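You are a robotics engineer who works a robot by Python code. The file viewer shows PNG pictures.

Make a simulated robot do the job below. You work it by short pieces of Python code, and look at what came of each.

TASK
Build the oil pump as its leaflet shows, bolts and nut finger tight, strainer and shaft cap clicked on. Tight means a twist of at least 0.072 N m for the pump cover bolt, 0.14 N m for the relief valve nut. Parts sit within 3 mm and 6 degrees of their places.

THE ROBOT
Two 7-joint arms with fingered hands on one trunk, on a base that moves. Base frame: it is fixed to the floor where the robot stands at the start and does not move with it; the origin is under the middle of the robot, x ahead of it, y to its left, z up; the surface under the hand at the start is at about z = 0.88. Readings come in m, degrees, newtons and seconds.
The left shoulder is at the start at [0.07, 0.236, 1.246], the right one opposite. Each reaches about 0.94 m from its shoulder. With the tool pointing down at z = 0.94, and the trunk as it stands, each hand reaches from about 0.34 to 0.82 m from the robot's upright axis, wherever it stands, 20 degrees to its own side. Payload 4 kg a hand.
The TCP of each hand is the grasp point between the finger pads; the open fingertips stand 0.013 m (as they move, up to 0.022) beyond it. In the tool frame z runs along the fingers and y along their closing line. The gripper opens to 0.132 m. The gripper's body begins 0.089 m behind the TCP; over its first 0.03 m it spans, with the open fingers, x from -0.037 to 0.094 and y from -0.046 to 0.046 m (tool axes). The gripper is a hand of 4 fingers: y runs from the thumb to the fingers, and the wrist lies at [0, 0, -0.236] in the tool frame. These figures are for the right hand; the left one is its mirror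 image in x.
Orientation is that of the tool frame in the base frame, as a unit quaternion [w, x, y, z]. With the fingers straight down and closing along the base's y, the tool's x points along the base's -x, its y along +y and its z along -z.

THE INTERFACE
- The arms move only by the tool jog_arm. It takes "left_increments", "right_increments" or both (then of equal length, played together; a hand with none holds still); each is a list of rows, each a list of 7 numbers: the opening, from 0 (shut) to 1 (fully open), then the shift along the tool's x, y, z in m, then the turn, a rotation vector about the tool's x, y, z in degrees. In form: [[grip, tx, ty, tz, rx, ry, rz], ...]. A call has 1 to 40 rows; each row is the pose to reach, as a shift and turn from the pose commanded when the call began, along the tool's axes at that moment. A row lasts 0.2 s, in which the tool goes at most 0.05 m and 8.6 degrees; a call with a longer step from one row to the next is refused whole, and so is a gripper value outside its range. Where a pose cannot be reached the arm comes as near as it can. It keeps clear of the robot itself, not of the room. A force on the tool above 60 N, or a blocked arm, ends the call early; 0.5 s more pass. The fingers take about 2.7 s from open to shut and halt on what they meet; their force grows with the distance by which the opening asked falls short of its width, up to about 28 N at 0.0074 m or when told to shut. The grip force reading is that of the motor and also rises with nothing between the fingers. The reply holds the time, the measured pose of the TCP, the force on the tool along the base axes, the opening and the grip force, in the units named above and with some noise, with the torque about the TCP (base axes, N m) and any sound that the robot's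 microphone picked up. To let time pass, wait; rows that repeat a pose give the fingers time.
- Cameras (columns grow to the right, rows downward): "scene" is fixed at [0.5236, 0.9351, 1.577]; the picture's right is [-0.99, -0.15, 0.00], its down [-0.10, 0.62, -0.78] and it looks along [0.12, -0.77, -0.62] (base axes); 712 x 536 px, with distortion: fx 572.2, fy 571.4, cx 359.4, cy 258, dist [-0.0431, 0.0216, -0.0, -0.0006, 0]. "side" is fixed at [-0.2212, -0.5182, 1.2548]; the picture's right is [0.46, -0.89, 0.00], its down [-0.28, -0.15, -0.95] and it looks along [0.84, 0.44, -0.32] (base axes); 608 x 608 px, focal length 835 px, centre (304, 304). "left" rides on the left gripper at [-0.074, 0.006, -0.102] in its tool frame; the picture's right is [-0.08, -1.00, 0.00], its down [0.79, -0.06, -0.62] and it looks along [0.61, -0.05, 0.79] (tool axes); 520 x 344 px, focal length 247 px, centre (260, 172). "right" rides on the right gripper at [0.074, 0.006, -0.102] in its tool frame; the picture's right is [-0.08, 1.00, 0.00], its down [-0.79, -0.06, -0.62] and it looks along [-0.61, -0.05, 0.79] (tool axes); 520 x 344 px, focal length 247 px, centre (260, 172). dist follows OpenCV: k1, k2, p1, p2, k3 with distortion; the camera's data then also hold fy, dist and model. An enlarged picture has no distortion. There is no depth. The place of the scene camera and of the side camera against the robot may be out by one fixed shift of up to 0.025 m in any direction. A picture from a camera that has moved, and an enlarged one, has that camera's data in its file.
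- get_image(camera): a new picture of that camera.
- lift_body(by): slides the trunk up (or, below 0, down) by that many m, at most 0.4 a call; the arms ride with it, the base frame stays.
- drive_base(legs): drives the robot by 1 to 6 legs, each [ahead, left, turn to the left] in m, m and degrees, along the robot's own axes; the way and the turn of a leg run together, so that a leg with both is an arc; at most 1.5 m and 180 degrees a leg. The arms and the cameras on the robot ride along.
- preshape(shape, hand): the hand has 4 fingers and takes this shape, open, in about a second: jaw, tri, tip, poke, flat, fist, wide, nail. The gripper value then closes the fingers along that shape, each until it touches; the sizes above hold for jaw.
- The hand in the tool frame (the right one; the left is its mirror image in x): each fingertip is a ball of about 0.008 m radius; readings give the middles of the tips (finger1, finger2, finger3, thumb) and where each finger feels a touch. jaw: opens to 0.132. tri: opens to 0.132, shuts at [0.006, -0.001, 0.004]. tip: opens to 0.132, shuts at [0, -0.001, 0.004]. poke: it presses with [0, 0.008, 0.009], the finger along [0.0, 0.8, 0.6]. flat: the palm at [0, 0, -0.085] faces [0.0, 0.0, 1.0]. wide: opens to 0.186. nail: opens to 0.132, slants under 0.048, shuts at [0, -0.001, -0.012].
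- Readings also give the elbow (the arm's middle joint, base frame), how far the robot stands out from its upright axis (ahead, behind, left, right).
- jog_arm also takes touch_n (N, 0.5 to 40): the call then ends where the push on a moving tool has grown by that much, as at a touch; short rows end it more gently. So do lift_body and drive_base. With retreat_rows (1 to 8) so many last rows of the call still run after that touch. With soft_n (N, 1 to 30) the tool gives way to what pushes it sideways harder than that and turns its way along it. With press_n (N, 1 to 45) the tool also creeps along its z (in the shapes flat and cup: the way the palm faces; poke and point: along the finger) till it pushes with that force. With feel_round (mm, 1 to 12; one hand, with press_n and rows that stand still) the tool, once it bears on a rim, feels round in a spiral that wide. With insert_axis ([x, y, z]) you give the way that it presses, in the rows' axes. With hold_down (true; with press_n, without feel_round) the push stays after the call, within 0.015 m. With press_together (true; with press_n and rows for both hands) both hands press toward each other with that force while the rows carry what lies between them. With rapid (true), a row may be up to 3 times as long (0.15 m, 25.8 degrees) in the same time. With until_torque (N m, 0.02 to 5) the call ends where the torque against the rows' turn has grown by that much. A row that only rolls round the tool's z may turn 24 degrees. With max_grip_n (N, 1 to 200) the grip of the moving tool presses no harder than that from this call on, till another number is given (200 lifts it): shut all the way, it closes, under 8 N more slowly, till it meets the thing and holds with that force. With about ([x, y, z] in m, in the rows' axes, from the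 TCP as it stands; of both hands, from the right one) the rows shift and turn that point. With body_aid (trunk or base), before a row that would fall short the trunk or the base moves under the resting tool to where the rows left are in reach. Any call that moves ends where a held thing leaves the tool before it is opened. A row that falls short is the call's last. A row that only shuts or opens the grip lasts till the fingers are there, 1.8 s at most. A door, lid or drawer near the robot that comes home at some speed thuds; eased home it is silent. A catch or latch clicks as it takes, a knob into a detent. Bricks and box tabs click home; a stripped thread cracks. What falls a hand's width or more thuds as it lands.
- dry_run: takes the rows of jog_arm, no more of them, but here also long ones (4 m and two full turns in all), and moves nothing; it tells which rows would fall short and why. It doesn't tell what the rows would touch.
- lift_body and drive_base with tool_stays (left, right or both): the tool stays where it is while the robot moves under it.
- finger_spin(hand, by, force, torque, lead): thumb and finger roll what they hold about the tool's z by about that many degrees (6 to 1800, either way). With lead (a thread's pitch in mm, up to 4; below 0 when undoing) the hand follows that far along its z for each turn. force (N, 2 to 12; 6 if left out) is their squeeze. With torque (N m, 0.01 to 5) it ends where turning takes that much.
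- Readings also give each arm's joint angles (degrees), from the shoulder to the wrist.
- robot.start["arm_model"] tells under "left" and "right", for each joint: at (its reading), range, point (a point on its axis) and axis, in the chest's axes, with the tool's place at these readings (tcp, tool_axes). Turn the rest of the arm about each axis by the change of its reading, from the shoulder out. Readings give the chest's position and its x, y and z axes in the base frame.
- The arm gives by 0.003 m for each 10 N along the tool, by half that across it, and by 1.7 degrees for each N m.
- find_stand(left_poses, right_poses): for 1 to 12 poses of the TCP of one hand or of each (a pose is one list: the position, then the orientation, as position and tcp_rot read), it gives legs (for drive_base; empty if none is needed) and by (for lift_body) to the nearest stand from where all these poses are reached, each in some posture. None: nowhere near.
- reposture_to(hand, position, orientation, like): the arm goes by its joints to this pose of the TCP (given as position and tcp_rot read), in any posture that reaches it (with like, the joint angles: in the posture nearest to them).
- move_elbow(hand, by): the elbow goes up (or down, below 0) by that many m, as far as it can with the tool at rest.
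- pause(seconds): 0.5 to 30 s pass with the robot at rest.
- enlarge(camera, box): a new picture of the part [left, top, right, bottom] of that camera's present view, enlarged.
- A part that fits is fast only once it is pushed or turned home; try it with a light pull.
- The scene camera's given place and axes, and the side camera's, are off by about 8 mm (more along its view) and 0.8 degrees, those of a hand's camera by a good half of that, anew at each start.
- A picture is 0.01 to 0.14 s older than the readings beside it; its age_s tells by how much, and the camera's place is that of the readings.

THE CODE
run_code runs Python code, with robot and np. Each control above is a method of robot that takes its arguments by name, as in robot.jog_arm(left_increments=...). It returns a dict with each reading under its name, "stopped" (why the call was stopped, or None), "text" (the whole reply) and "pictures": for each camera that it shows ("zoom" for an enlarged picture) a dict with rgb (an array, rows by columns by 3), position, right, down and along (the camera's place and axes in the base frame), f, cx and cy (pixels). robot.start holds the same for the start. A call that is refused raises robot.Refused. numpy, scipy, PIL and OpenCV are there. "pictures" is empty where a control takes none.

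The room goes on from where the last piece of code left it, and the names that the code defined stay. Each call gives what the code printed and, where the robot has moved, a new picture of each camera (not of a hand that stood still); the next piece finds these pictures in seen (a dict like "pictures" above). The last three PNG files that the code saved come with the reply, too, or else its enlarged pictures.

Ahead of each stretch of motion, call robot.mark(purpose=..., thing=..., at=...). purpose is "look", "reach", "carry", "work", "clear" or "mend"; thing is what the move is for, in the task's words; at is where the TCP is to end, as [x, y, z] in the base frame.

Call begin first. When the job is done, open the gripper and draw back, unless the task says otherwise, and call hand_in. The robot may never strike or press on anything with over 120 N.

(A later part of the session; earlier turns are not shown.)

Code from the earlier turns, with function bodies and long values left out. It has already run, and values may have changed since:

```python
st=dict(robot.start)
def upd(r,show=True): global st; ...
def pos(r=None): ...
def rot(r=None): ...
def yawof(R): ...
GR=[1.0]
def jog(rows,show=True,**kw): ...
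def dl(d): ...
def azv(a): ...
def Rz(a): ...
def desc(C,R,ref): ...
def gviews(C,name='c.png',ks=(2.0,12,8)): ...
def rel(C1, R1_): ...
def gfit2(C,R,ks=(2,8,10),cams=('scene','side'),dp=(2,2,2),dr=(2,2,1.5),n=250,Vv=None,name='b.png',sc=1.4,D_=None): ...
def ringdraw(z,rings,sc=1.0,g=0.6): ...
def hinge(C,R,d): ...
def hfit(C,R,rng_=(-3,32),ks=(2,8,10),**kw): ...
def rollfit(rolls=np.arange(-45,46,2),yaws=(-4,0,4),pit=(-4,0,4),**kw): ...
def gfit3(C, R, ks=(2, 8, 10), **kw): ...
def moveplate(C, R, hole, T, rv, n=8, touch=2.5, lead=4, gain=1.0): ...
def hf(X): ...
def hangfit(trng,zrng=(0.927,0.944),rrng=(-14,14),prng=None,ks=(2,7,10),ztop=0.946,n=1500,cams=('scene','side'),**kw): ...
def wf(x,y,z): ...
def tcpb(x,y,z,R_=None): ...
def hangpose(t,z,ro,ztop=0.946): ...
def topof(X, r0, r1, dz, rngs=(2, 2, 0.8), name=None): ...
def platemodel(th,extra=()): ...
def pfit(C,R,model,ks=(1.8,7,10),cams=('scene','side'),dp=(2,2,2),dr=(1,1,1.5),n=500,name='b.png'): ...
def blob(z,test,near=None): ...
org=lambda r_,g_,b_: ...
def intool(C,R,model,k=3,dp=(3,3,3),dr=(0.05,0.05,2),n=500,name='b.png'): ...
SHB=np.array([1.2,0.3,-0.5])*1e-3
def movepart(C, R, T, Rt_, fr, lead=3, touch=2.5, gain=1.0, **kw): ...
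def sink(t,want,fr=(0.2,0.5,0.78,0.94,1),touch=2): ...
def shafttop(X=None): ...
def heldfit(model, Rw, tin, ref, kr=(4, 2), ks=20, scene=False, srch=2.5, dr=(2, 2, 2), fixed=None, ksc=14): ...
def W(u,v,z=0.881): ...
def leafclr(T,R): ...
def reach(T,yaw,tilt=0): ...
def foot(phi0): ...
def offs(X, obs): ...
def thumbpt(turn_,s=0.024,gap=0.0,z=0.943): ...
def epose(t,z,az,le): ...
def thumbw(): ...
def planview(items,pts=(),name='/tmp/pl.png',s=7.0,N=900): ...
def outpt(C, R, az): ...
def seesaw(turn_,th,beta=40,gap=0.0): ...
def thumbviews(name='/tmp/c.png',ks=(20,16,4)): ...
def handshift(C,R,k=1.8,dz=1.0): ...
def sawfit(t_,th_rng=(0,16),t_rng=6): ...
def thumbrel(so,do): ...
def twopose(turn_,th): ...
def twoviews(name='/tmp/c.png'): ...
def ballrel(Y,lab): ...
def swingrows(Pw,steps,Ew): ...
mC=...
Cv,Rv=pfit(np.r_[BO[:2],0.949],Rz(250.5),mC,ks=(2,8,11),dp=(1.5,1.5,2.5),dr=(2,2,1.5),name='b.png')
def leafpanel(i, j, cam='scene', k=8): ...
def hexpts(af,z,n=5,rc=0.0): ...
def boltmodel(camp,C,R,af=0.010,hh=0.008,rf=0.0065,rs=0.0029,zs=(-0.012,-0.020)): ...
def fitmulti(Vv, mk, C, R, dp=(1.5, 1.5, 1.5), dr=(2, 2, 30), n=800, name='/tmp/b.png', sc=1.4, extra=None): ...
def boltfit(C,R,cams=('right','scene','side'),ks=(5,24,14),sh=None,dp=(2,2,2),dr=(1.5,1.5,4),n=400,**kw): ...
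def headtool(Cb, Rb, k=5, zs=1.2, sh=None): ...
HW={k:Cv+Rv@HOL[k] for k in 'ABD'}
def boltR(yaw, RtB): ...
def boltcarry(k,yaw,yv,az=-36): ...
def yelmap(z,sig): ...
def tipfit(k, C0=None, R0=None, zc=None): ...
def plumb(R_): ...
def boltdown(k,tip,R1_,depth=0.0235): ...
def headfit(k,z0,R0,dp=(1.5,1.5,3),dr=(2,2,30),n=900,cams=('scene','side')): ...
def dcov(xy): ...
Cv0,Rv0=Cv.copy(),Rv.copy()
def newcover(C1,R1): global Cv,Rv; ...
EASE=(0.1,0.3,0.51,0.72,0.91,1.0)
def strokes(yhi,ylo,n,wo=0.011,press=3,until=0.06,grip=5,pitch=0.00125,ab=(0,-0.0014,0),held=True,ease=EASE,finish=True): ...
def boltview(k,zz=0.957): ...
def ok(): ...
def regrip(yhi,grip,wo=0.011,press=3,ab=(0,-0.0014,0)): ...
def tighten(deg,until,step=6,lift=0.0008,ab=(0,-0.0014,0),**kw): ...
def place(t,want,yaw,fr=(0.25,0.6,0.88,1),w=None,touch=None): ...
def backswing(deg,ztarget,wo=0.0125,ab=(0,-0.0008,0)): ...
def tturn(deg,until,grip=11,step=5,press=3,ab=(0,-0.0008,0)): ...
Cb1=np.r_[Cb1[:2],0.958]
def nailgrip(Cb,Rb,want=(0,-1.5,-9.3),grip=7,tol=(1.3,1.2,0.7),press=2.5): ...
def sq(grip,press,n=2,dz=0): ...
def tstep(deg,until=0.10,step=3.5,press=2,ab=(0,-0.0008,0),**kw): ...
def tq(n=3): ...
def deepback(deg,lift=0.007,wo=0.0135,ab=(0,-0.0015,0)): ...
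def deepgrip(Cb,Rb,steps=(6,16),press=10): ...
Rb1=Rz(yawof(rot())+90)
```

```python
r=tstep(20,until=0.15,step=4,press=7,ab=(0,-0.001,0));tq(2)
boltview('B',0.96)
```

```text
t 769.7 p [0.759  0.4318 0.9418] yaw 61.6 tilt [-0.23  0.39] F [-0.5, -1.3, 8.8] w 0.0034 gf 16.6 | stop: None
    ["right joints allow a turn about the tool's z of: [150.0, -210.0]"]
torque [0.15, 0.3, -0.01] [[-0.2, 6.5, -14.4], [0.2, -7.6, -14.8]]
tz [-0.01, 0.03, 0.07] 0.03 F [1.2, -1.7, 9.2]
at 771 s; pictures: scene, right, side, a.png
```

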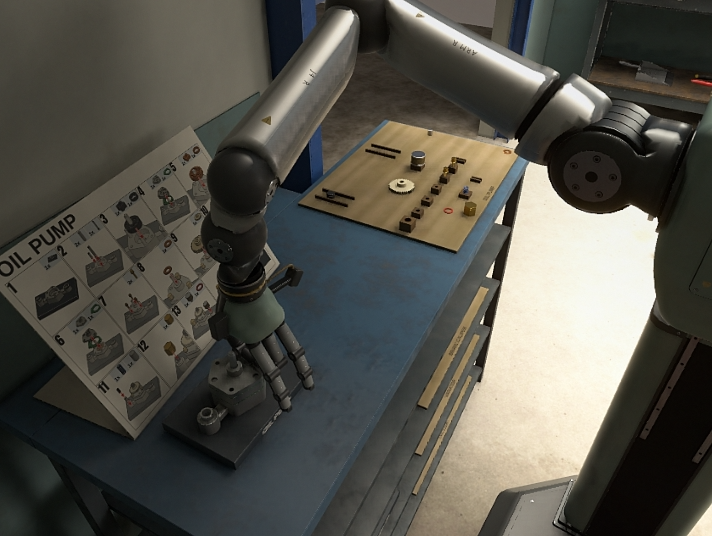

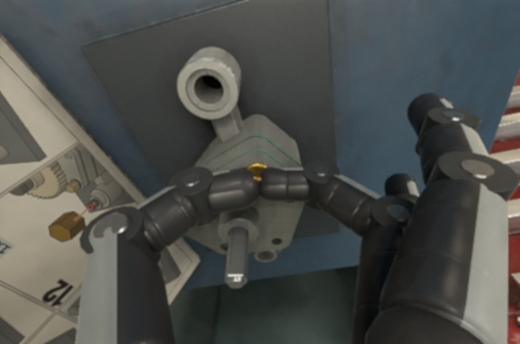

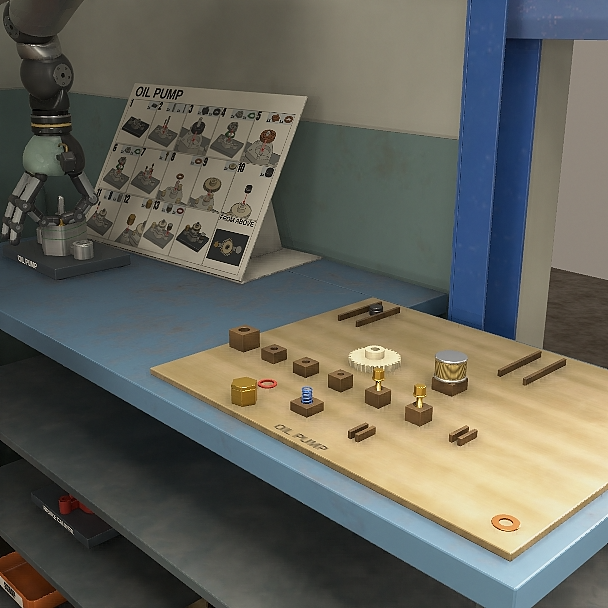

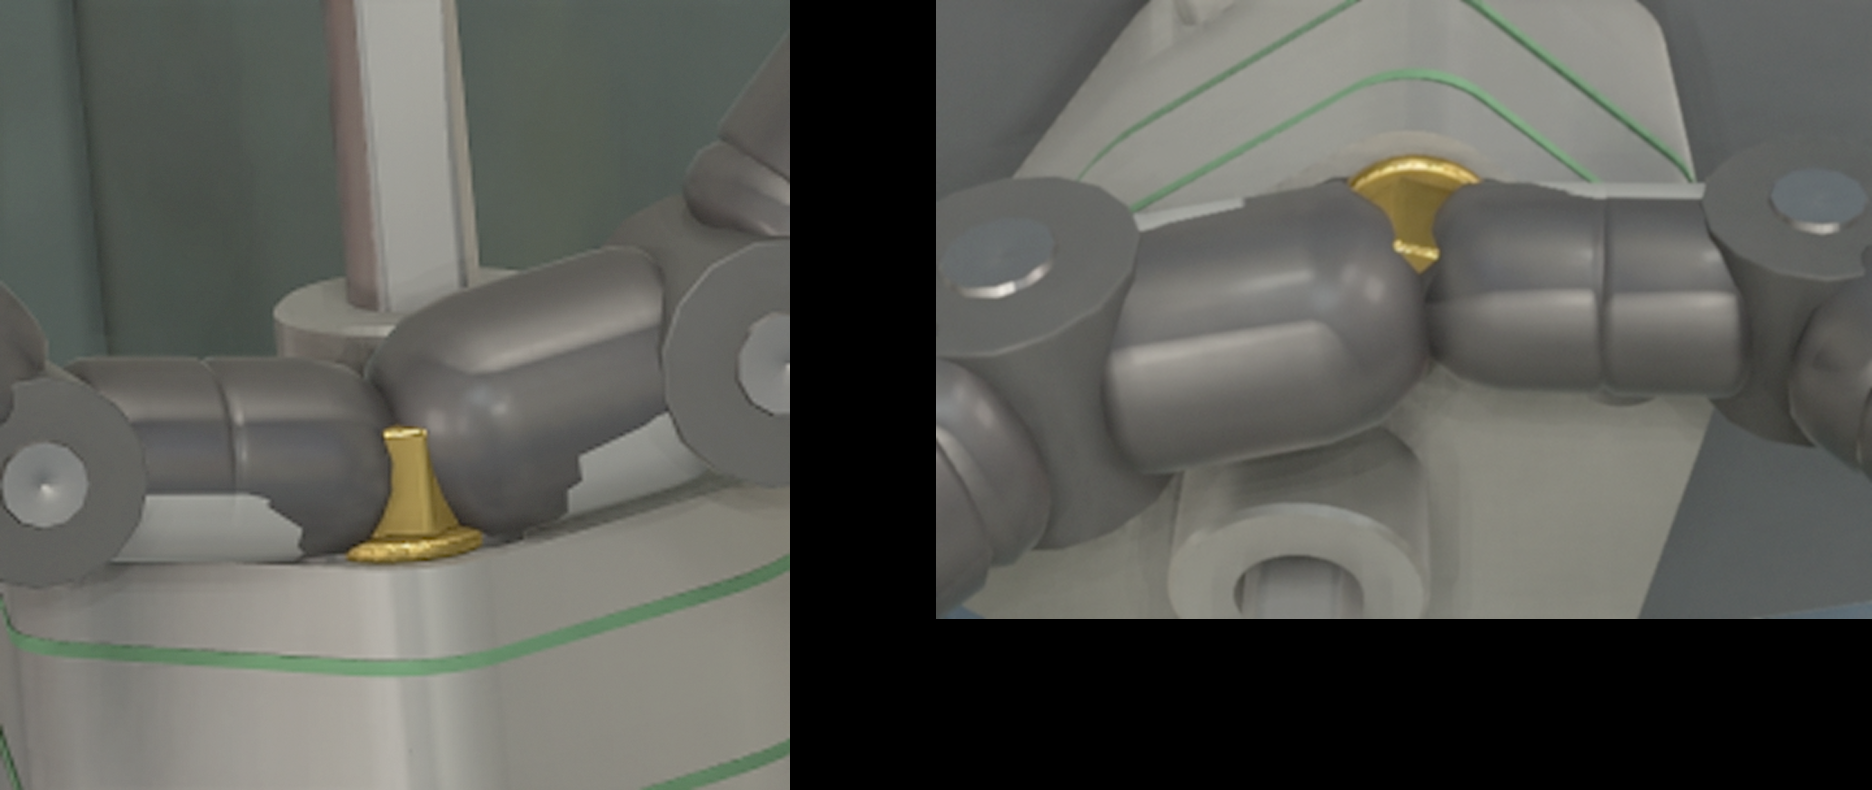

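```python
r=tstep(30,until=0.15,step=5,press=6,ab=(0,-0.001,0));tq(2)
boltview('B',0.96)
```

```text
t 773.5 p [0.7587 0.4325 0.9422] yaw 31.7 tilt [-0.01  0.47] F [-0.2, -0.7, 6.9] w 0.0035 gf 16.5 | stop: None
    ['right_touch: [-, [0.0003, 0.0034, -0.0143], -, [0.0013, -0.0055, -0.0136]]', "right joints allow a turn about the tool's z of: [120.0, -240.0]"]
torque [0.12, 0.06, 0.12] [[-0.2, 6.5, -14.4], [-0.8, -8.9, -15.7]]
tz [0.12, 0.03, 0.05] 0.067 F [13.3, 7.2, 2.0]
at 776 s; pictures: scene, right, side, a.png
```

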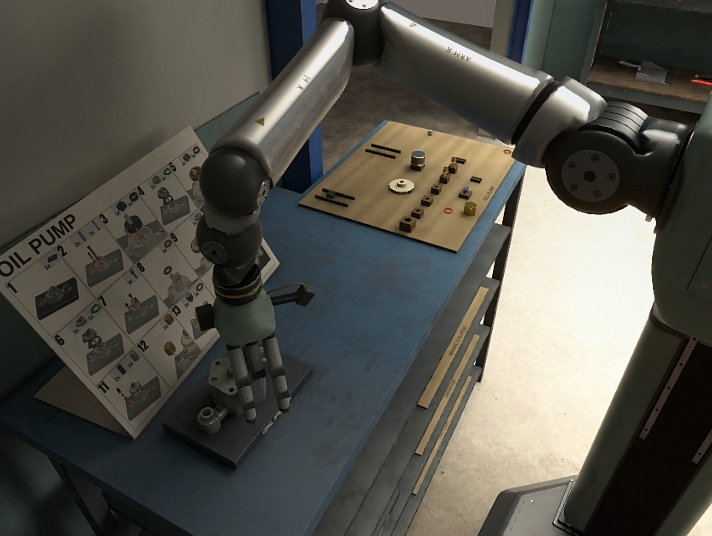

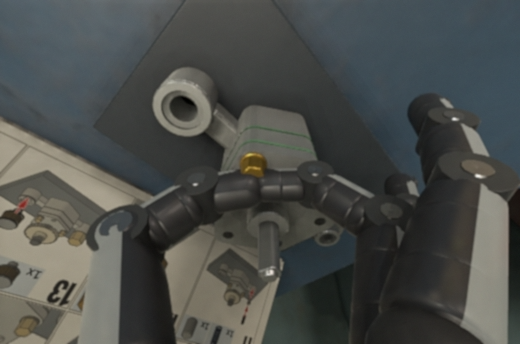

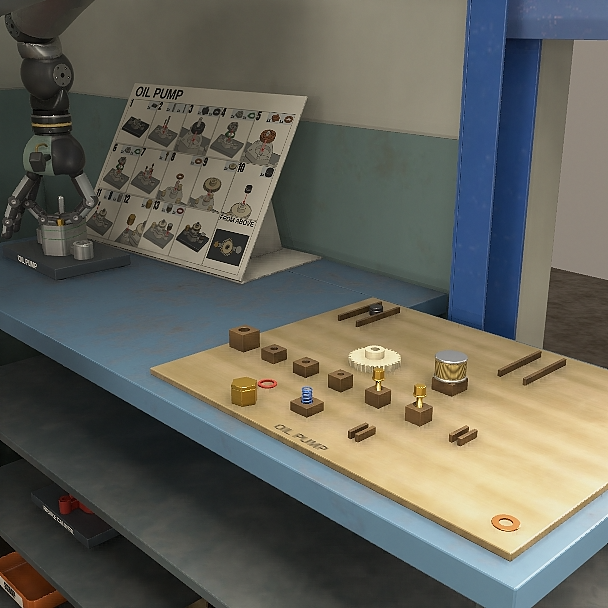

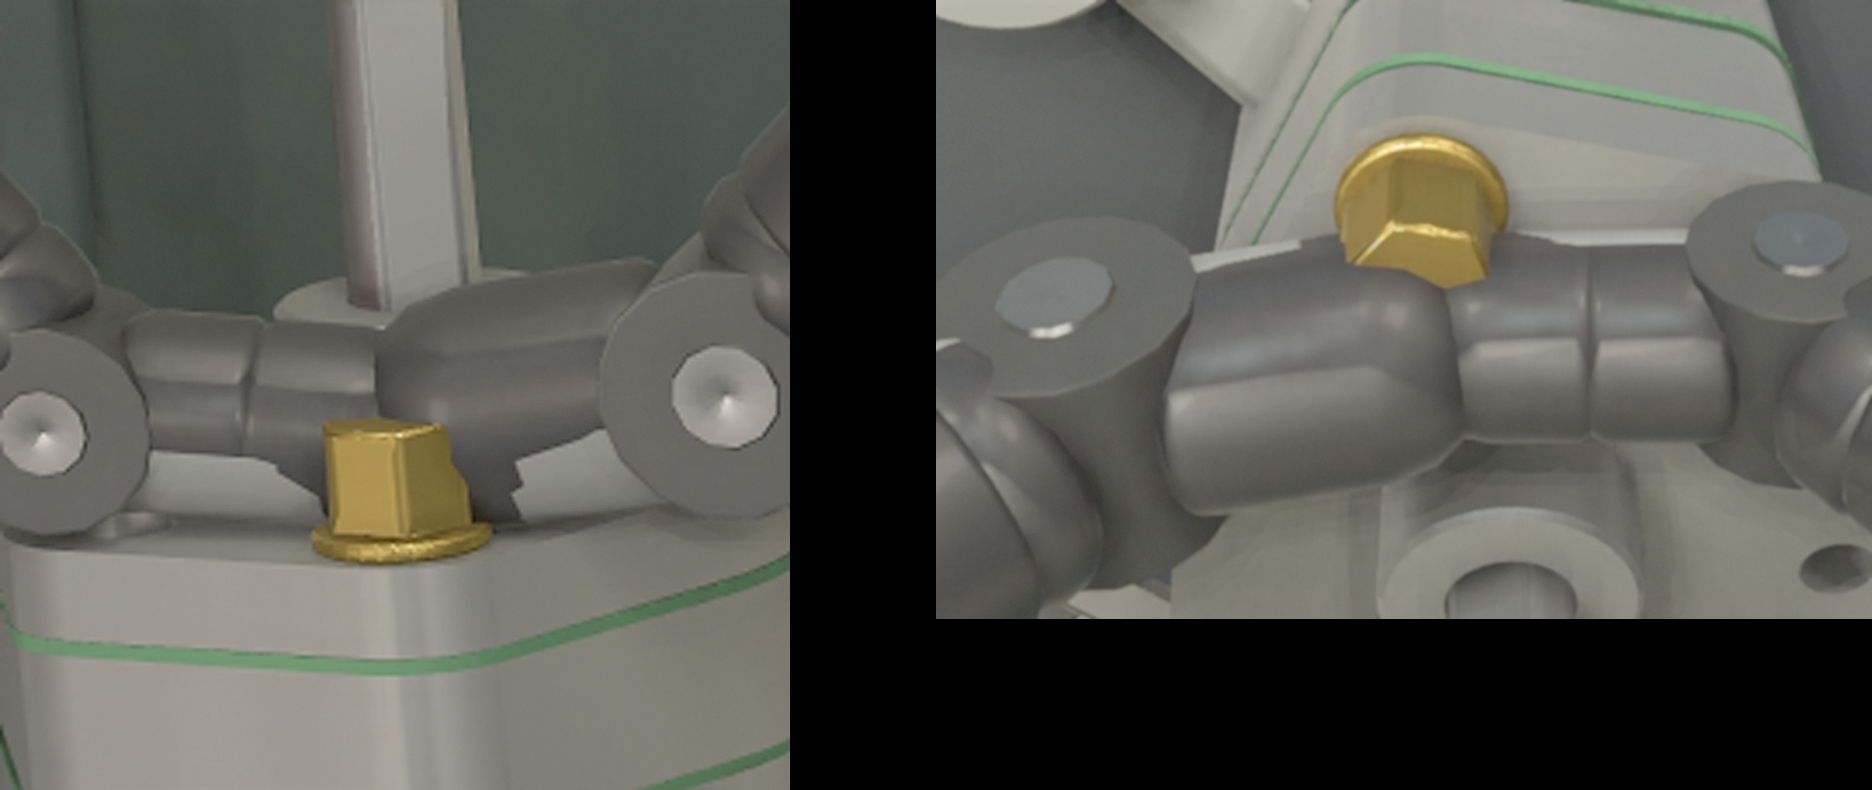

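```python
robot.mark(purpose='mend',thing='pump cover bolt',at=[0.759,0.431,0.974])
g=0.02/0.132;GR[0]=g
r=jog([[g,0,0,-0.002,0,0,0],[g,0,0,-0.008,0,0,0],[g,0,0,-0.02,0,0,3*0],[g,0,0,-0.031,0,0,0],[g,0,0,-0.036,0,0,0]])
r=robot.preshape(shape='tip',hand='right');upd(r);GR[0]=min(1,st['right_grip_width']/0.132)
C1,R1=pfit(Cv,Rv,mC,dp=(3,3,1),dr=(0.5,0.5,4),n=700,name=None);desc(C1,R1,Cv0);newcover(C1,R1)
Cb1,Rb1=headfit('B',0.958,Rz(17),dp=(1.5,1.5,1.),dr=(1,1,30))
```

```text
t 778.0 p [0.7597 0.4295 0.9764] yaw 31.4 tilt [0.19 0.17] F [0.1, -0.2, -0.3] w 0.0199 gf 0.0 | stop: None
    ["right joints allow a turn about the tool's z of: [120.0, -240.0]"]
t 778.9 p [0.7599 0.4296 0.9761] yaw 31.4 tilt [0.19 0.17] F [-0.7, -0.3, -0.1] w 0.1265 gf 0.1 | stop: None
at [-1.43  0.21 -0.08] lean 0.0 toward -158 turn 249.7
at [-0.29 -0.11  9.42] lean 3.0 toward -148 turn 11.9
at 779 s; pictures: scene, right, side, b.png
```

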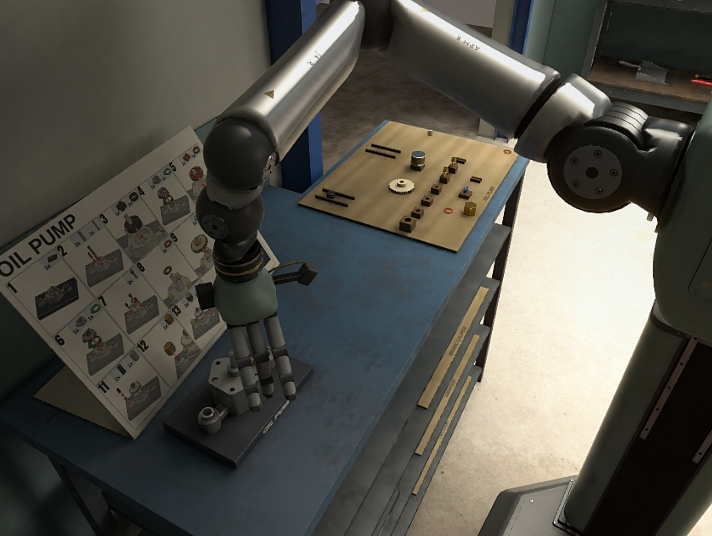

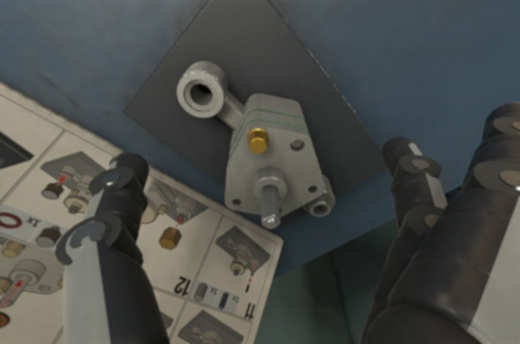

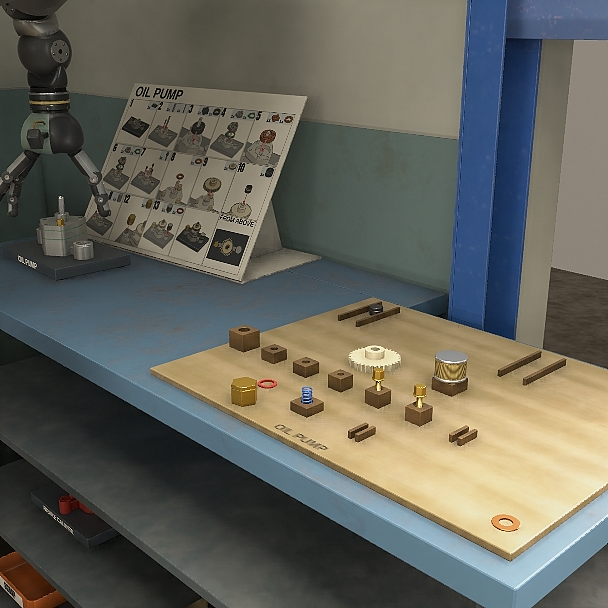

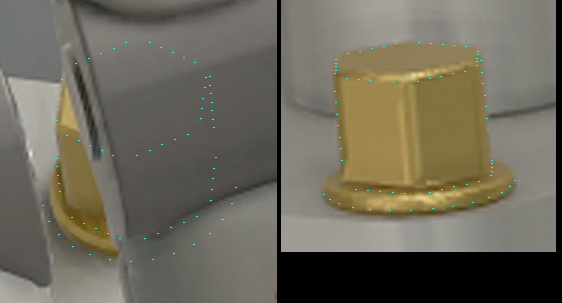

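```python
import inspect
print(pos(),yawof(rot()),GR,HW,Cb1)
```

```text
[0.7599 0.4296 0.9761] 31.434610698414787 [0.9583333333333333] {'A': array([0.815 , 0.4385, 0.9487]), 'B': array([0.7603, 0.429 , 0.9486]), 'D': array([0.7794, 0.4811, 0.9487])} [0.76   0.429  0.9581]
at 779 s; pictures: none, as the robot has not moved
```

```python
print(st['text'][:2500])
Vv=gviews(np.r_[HW['B'][:2],0.96],ks=(1.6,8,8))
print(SHB)
```

```text
time_s: 778.9
left_position: [0.098, 0.8205, 1.158]
left_tcp_rot: [-0.002, -0.539, 0.842, 0.001]
left_ft_force: [-0.2, -0.2, 0.2]
left_ft_torque: [-0.02, -0.01, -0.05]
left_grip_width: 0.132
left_grip_force: 0.0
left_shape: jaw
left_fingertips: [[-0.0229, 0.0738, 0.005], [0.0, 0.0734, 0.0049], [0.0223, 0.074, 0.0042], [-0.0006, -0.0767, 0.0038]]
left_joint angles: [139.8, 38.6, -112.6, 115.9, -83.5, 38.3, -108.2]
left_elbow: [-0.1914, 0.7572, 1.4627]
right_position: [0.7599, 0.4296, 0.9761]
right_tcp_rot: [0.002, -0.271, 0.963, 0.001]
right_ft_force: [-0.7, -0.3, -0.1]
right_ft_torque: [0.02, 0.02, 0.01]
right_grip_width: 0.1265
right_grip_force: 0.1
right_shape: tip
right_fingertips: [[0.0233, 0.1022, -0.0116], [-0.0004, 0.0728, 0.0052], [-0.0232, 0.1031, -0.0123], [-0.0004, -0.0709, 0.0051]]
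right_joint angles: [5.3, 112.2, -19.9, 107.4, -69.7, 16.7, 49.5]
right_elbow: [0.6341, 0.1836, 1.3704]
trunk travel left (down, up): [-0.728, 0.212]
robot x, y, heading: [0.091, 0.3348, 65.4]
stands out: [0.545, 0.288, 0.504, 0.645]
chest position: [0.0898, 0.3381, 1.2483]
chest axes: [[0.4179, 0.9085, -0.0025], [-0.9085, 0.4179, 0.0012], [0.0021, 0.0018, 1.0]]
[ 0.0012  0.0003 -0.0005]
at 779 s; pictures: c.png
```

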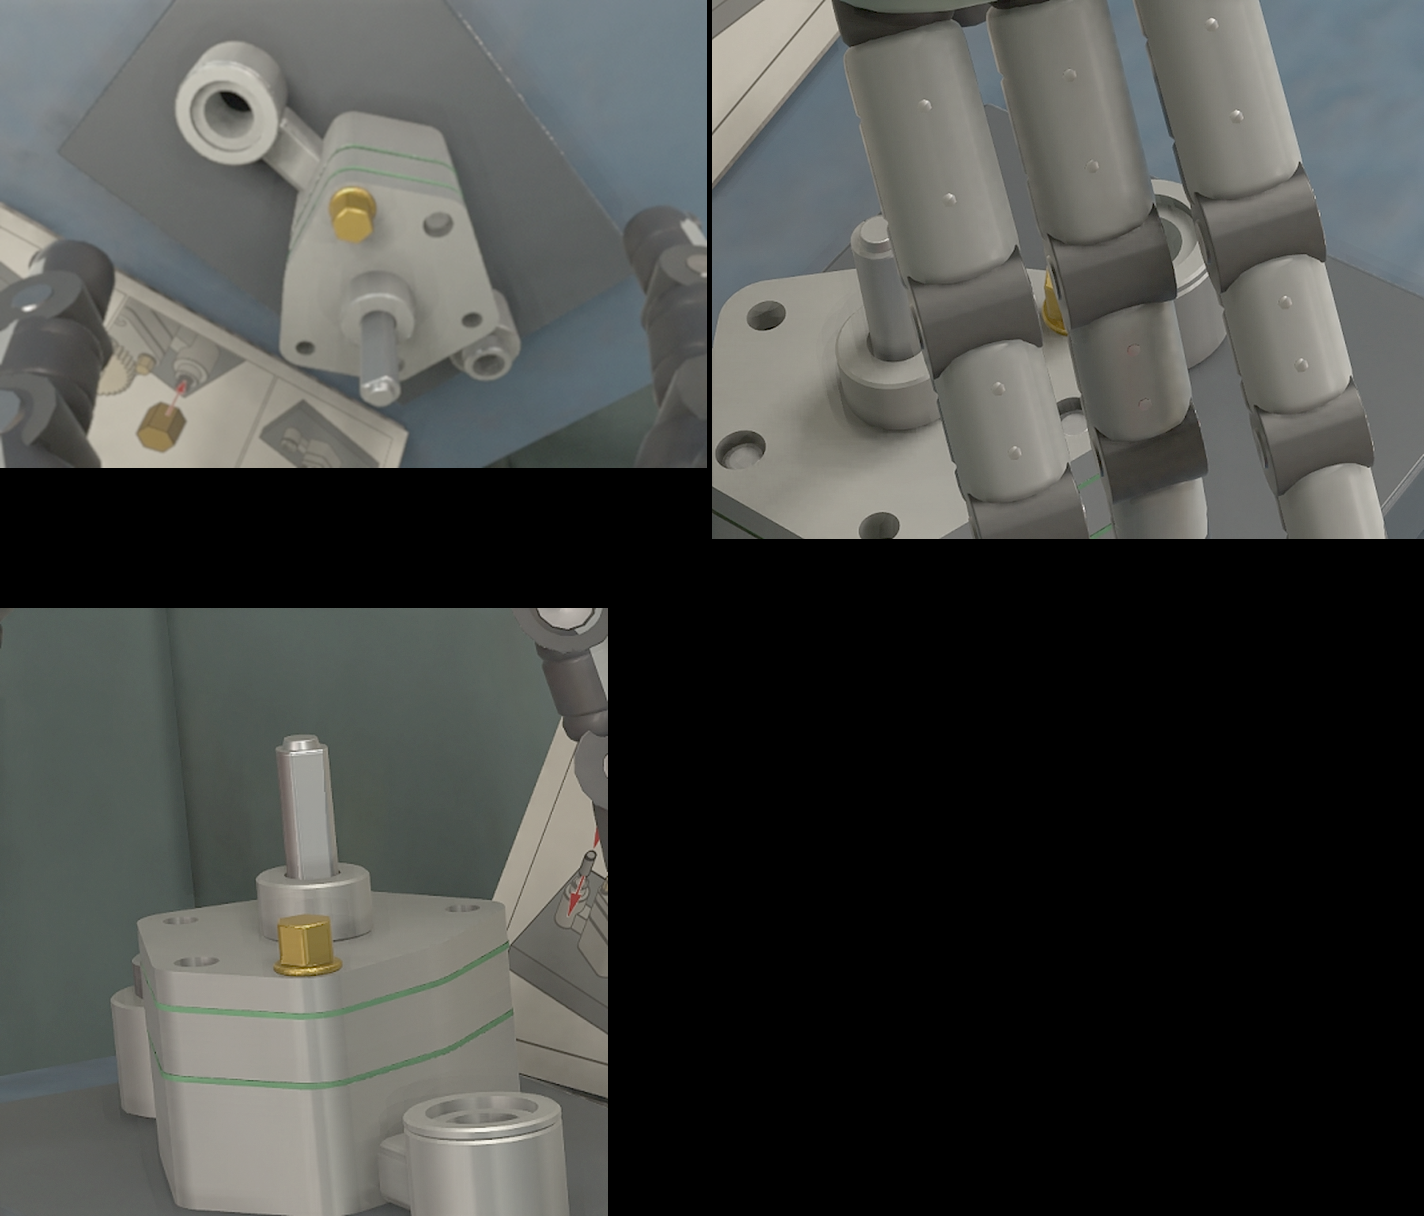

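```python
print(Rb1 if 'Rb1' in globals() else None)
Cb1,Rb1=headfit(('B'),0.9581,Rb1,cams=('side',))
robot.mark(purpose='reach',thing='pump cover bolt',at=[0.7591,0.4287,0.962])
T=np.r_[Cb1[:2]-SHB[:2],0.9735]+np.r_[azv(44+90)[:2]*0.0008,0]
g=0.0135/0.132;d=dl(T-pos());dy=44-yawof(rot())
rows=[[float(GR[0]+(g-GR[0])*min(1,f))]+[float(v*f) for v in d]+[0,0,float(-dy*f)] for f in np.linspace(0.1,1,11)]
r=jog(rows,max_grip_n=6)
t=headtool(Cb1,Rb1);print((np.array(st['right_fingertips'])*1e3).round(1))
```

```text
[[ 0.9773 -0.2072 -0.0441]
 [ 0.2062  0.9781 -0.0272]
 [ 0.0488  0.0175  0.9987]]
at [-1.   -1.58  9.74] lean 3.1 toward -131 turn 11.6
t 781.6 p [0.757  0.4293 0.9721] yaw 43.9 tilt [-0.04  0.11] F [0.6, 0.3, -1.1] w 0.0179 gf 0.0 | stop: None
    ["right joints allow a turn about the tool's z of: [130.0, -230.0]"]
head in tool [ 0.08 -1.55 12.93] shift [ 0.8 -0.3 -0.8]
[[ 23.3 102.2 -11.6]
 [  0.7  15.3   5.4]
 [-23.2 103.1 -12.3]
 [  0.2 -20.5   3.4]]
at 782 s; pictures: scene, right, side, b.png
```

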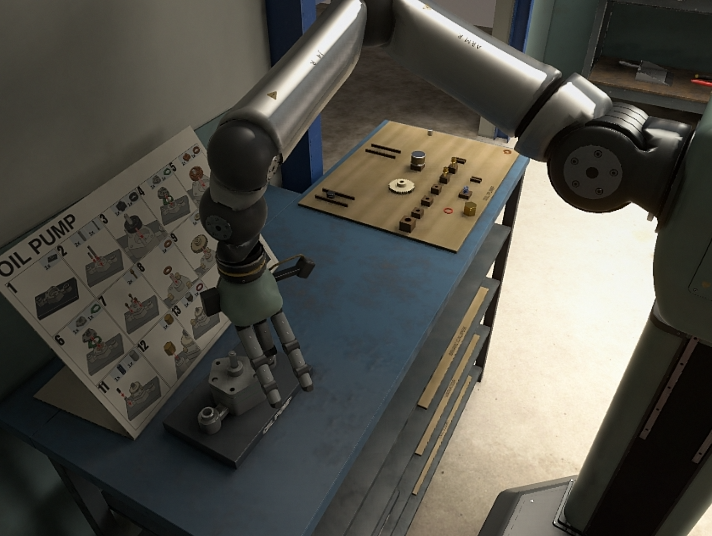

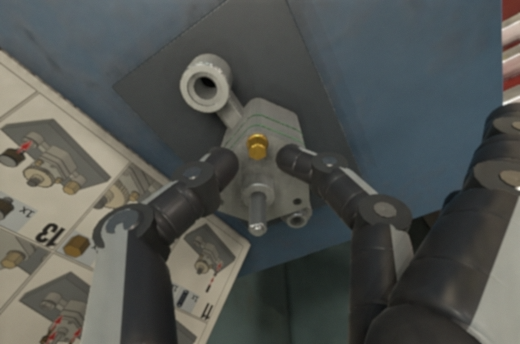

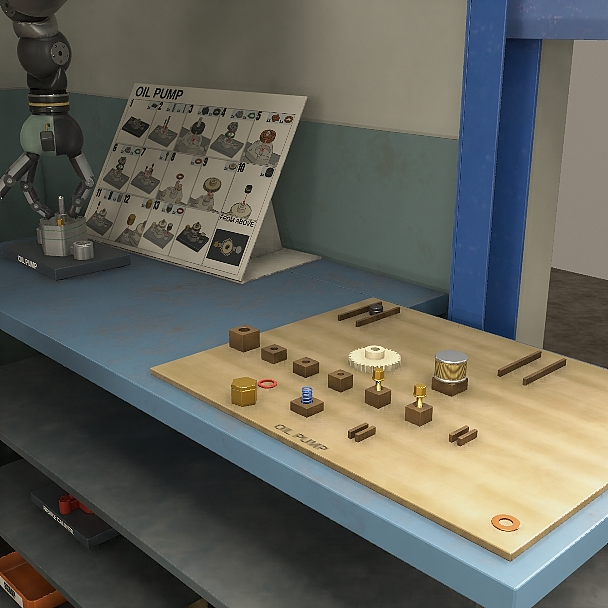

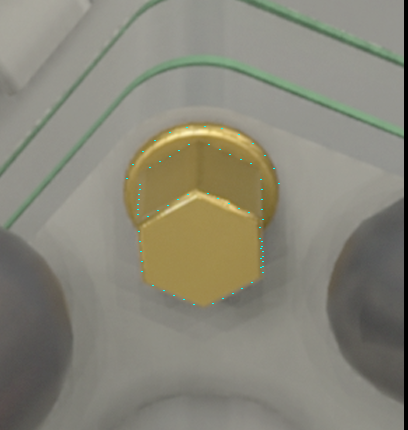

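```python
robot.mark(purpose='reach',thing='pump cover bolt',at=[0.757,0.4293,0.9615])
r=jog([[GR[0],0,-0.0003,z,0,0,0] for z in (0.003,0.006,0.008,0.009,0.0095)],press_n=5)
t=headtool(Cb1,Rb1);print((np.array(st['right_fingertips'])*1e3).round(1),st.get('right_touch'))
boltview('B')
```

```text
t 783.1 p [0.7568 0.4296 0.9595] yaw 43.8 tilt [-0.09  0.21] F [-2.3, -2.8, 6.6] w 0.0137 gf 5.0 | stop: None
    ["right joints allow a turn about the tool's z of: [130.0, -230.0]"]
head in tool [-1.34 -1.41  0.69] shift [ 0.1 -1.7 -0.4]
[[ 22.6  97.9  -8.3]
 [ -0.1   9.6   2.3]
 [-23.2  95.8  -5.4]
 [  0.4 -13.7   2.5]] None
at 783 s; pictures: scene, right, side, b.png, a.png
```

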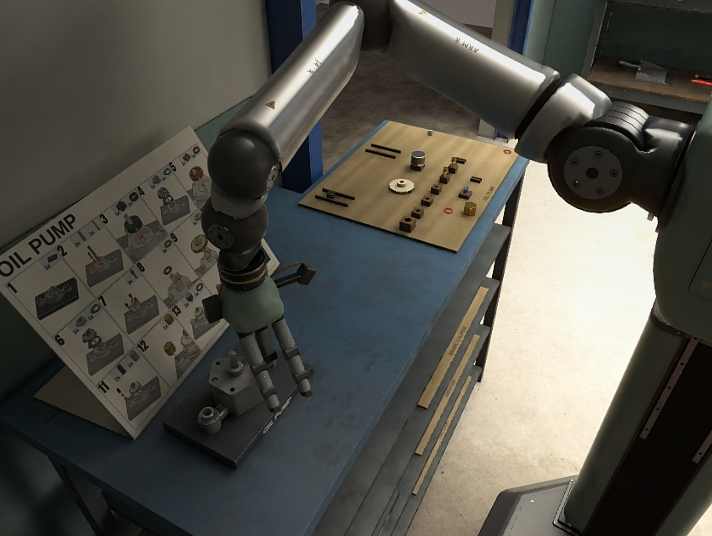

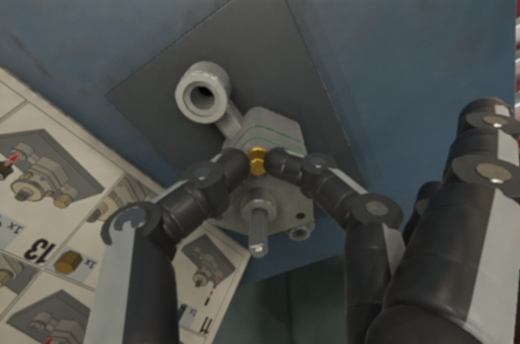

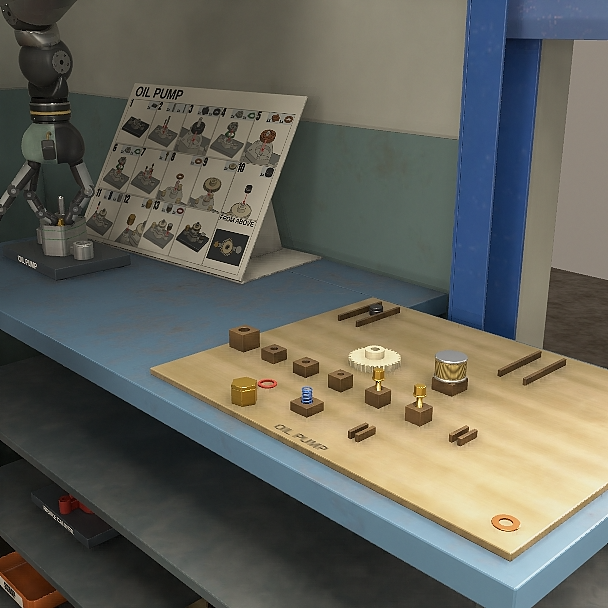

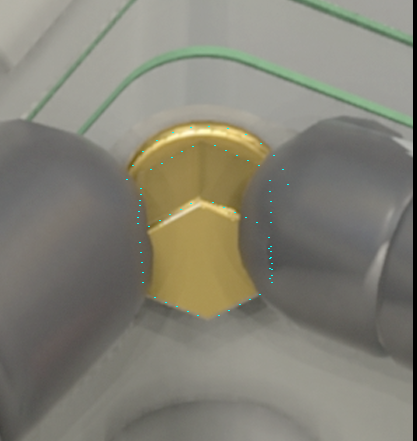

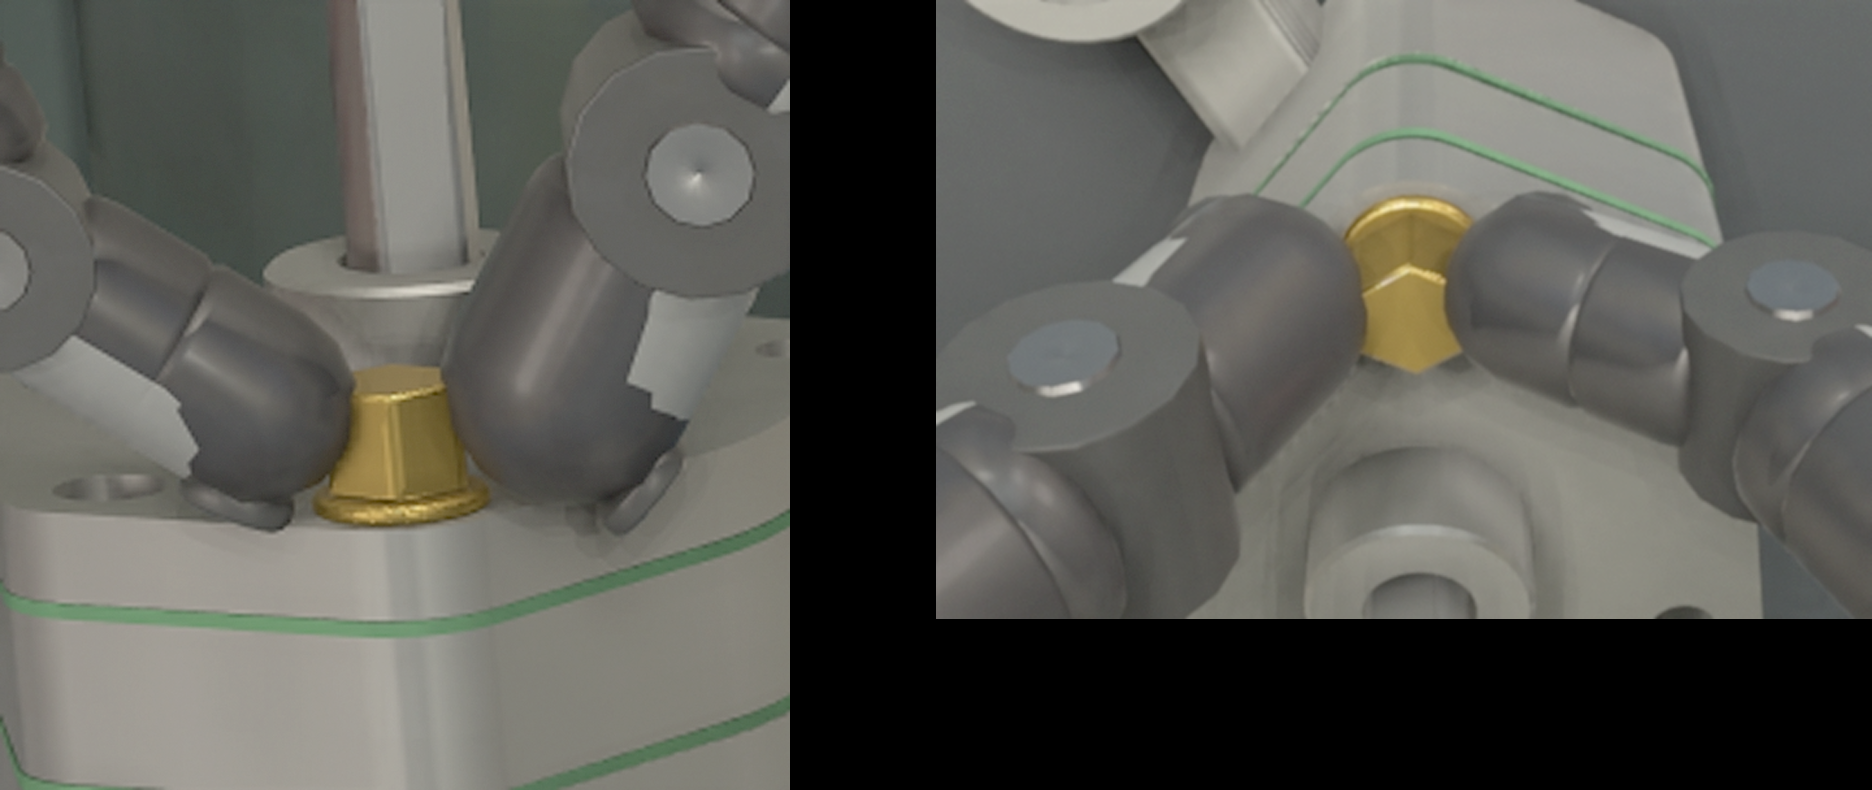

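```python
print(st['text'][600:1400])
robot.mark(purpose='work',thing='pump cover bolt',at=[0.7575,0.4302,0.9595])
r=jog([[0,-0.0012,0,0,0,0,0]]*2,press_n=6,max_grip_n=8)
t=headtool(Cb1,Rb1);print((np.array(st['right_fingertips'])*1e3).round(1),st.get('right_touch'),st['right_ft_torque'])
boltview('B')
```

```text
-0.19]
right_grip_width: 0.0137
right_grip_force: 5.0
right_shape: tip
right_fingertips: [[0.0226, 0.0979, -0.0083], [-0.0001, 0.0096, 0.0023], [-0.0232, 0.0958, -0.0054], [0.0004, -0.0137, 0.0025]]
right_joint angles: [4.4, 111.9, -21.6, 107.9, -67.0, 15.7, 37.6]
right_elbow: [0.6352, 0.1828, 1.3696]
right joints allow a turn about the tool's z of: [130.0, -230.0]
trunk travel left (down, up): [-0.728, 0.212]
robot x, y, heading: [0.091, 0.3348, 65.4]
stands out: [0.545, 0.288, 0.505, 0.634]
chest position: [0.0895, 0.336, 1.2483]
chest axes: [[0.4182, 0.9084, -0.0019], [-0.9084, 0.4182, 0.0007], [0.0015, 0.0015, 1.0]]
t 784.1 p [0.7568 0.4295 0.9598] yaw 43.7 tilt [0. 0.] F [-3.9, -4.3, 8.8] w 0.0113 gf 8.3 | stop: None
    ['right_touch: [-, -, -, [-0.0056, -0.0144, 0.0131]]', "right joints allow a turn about the tool's z of: [130.0, -230.0]"]
head in tool [-0.61 -0.22  0.78] shift [ 1.5 -1.9 -0.6]
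[[ 24.1  91.8  -2.8]
 [  0.1   9.1   3.1]
 [-22.7  84.1   1.1]
 [ -0.6 -13.9   2.6]] [None, None, None, [-0.0056, -0.0144, 0.0131]] [-0.27, 0.1, -0.2]
at 785 s; pictures: scene, right, side, b.png, a.png
```

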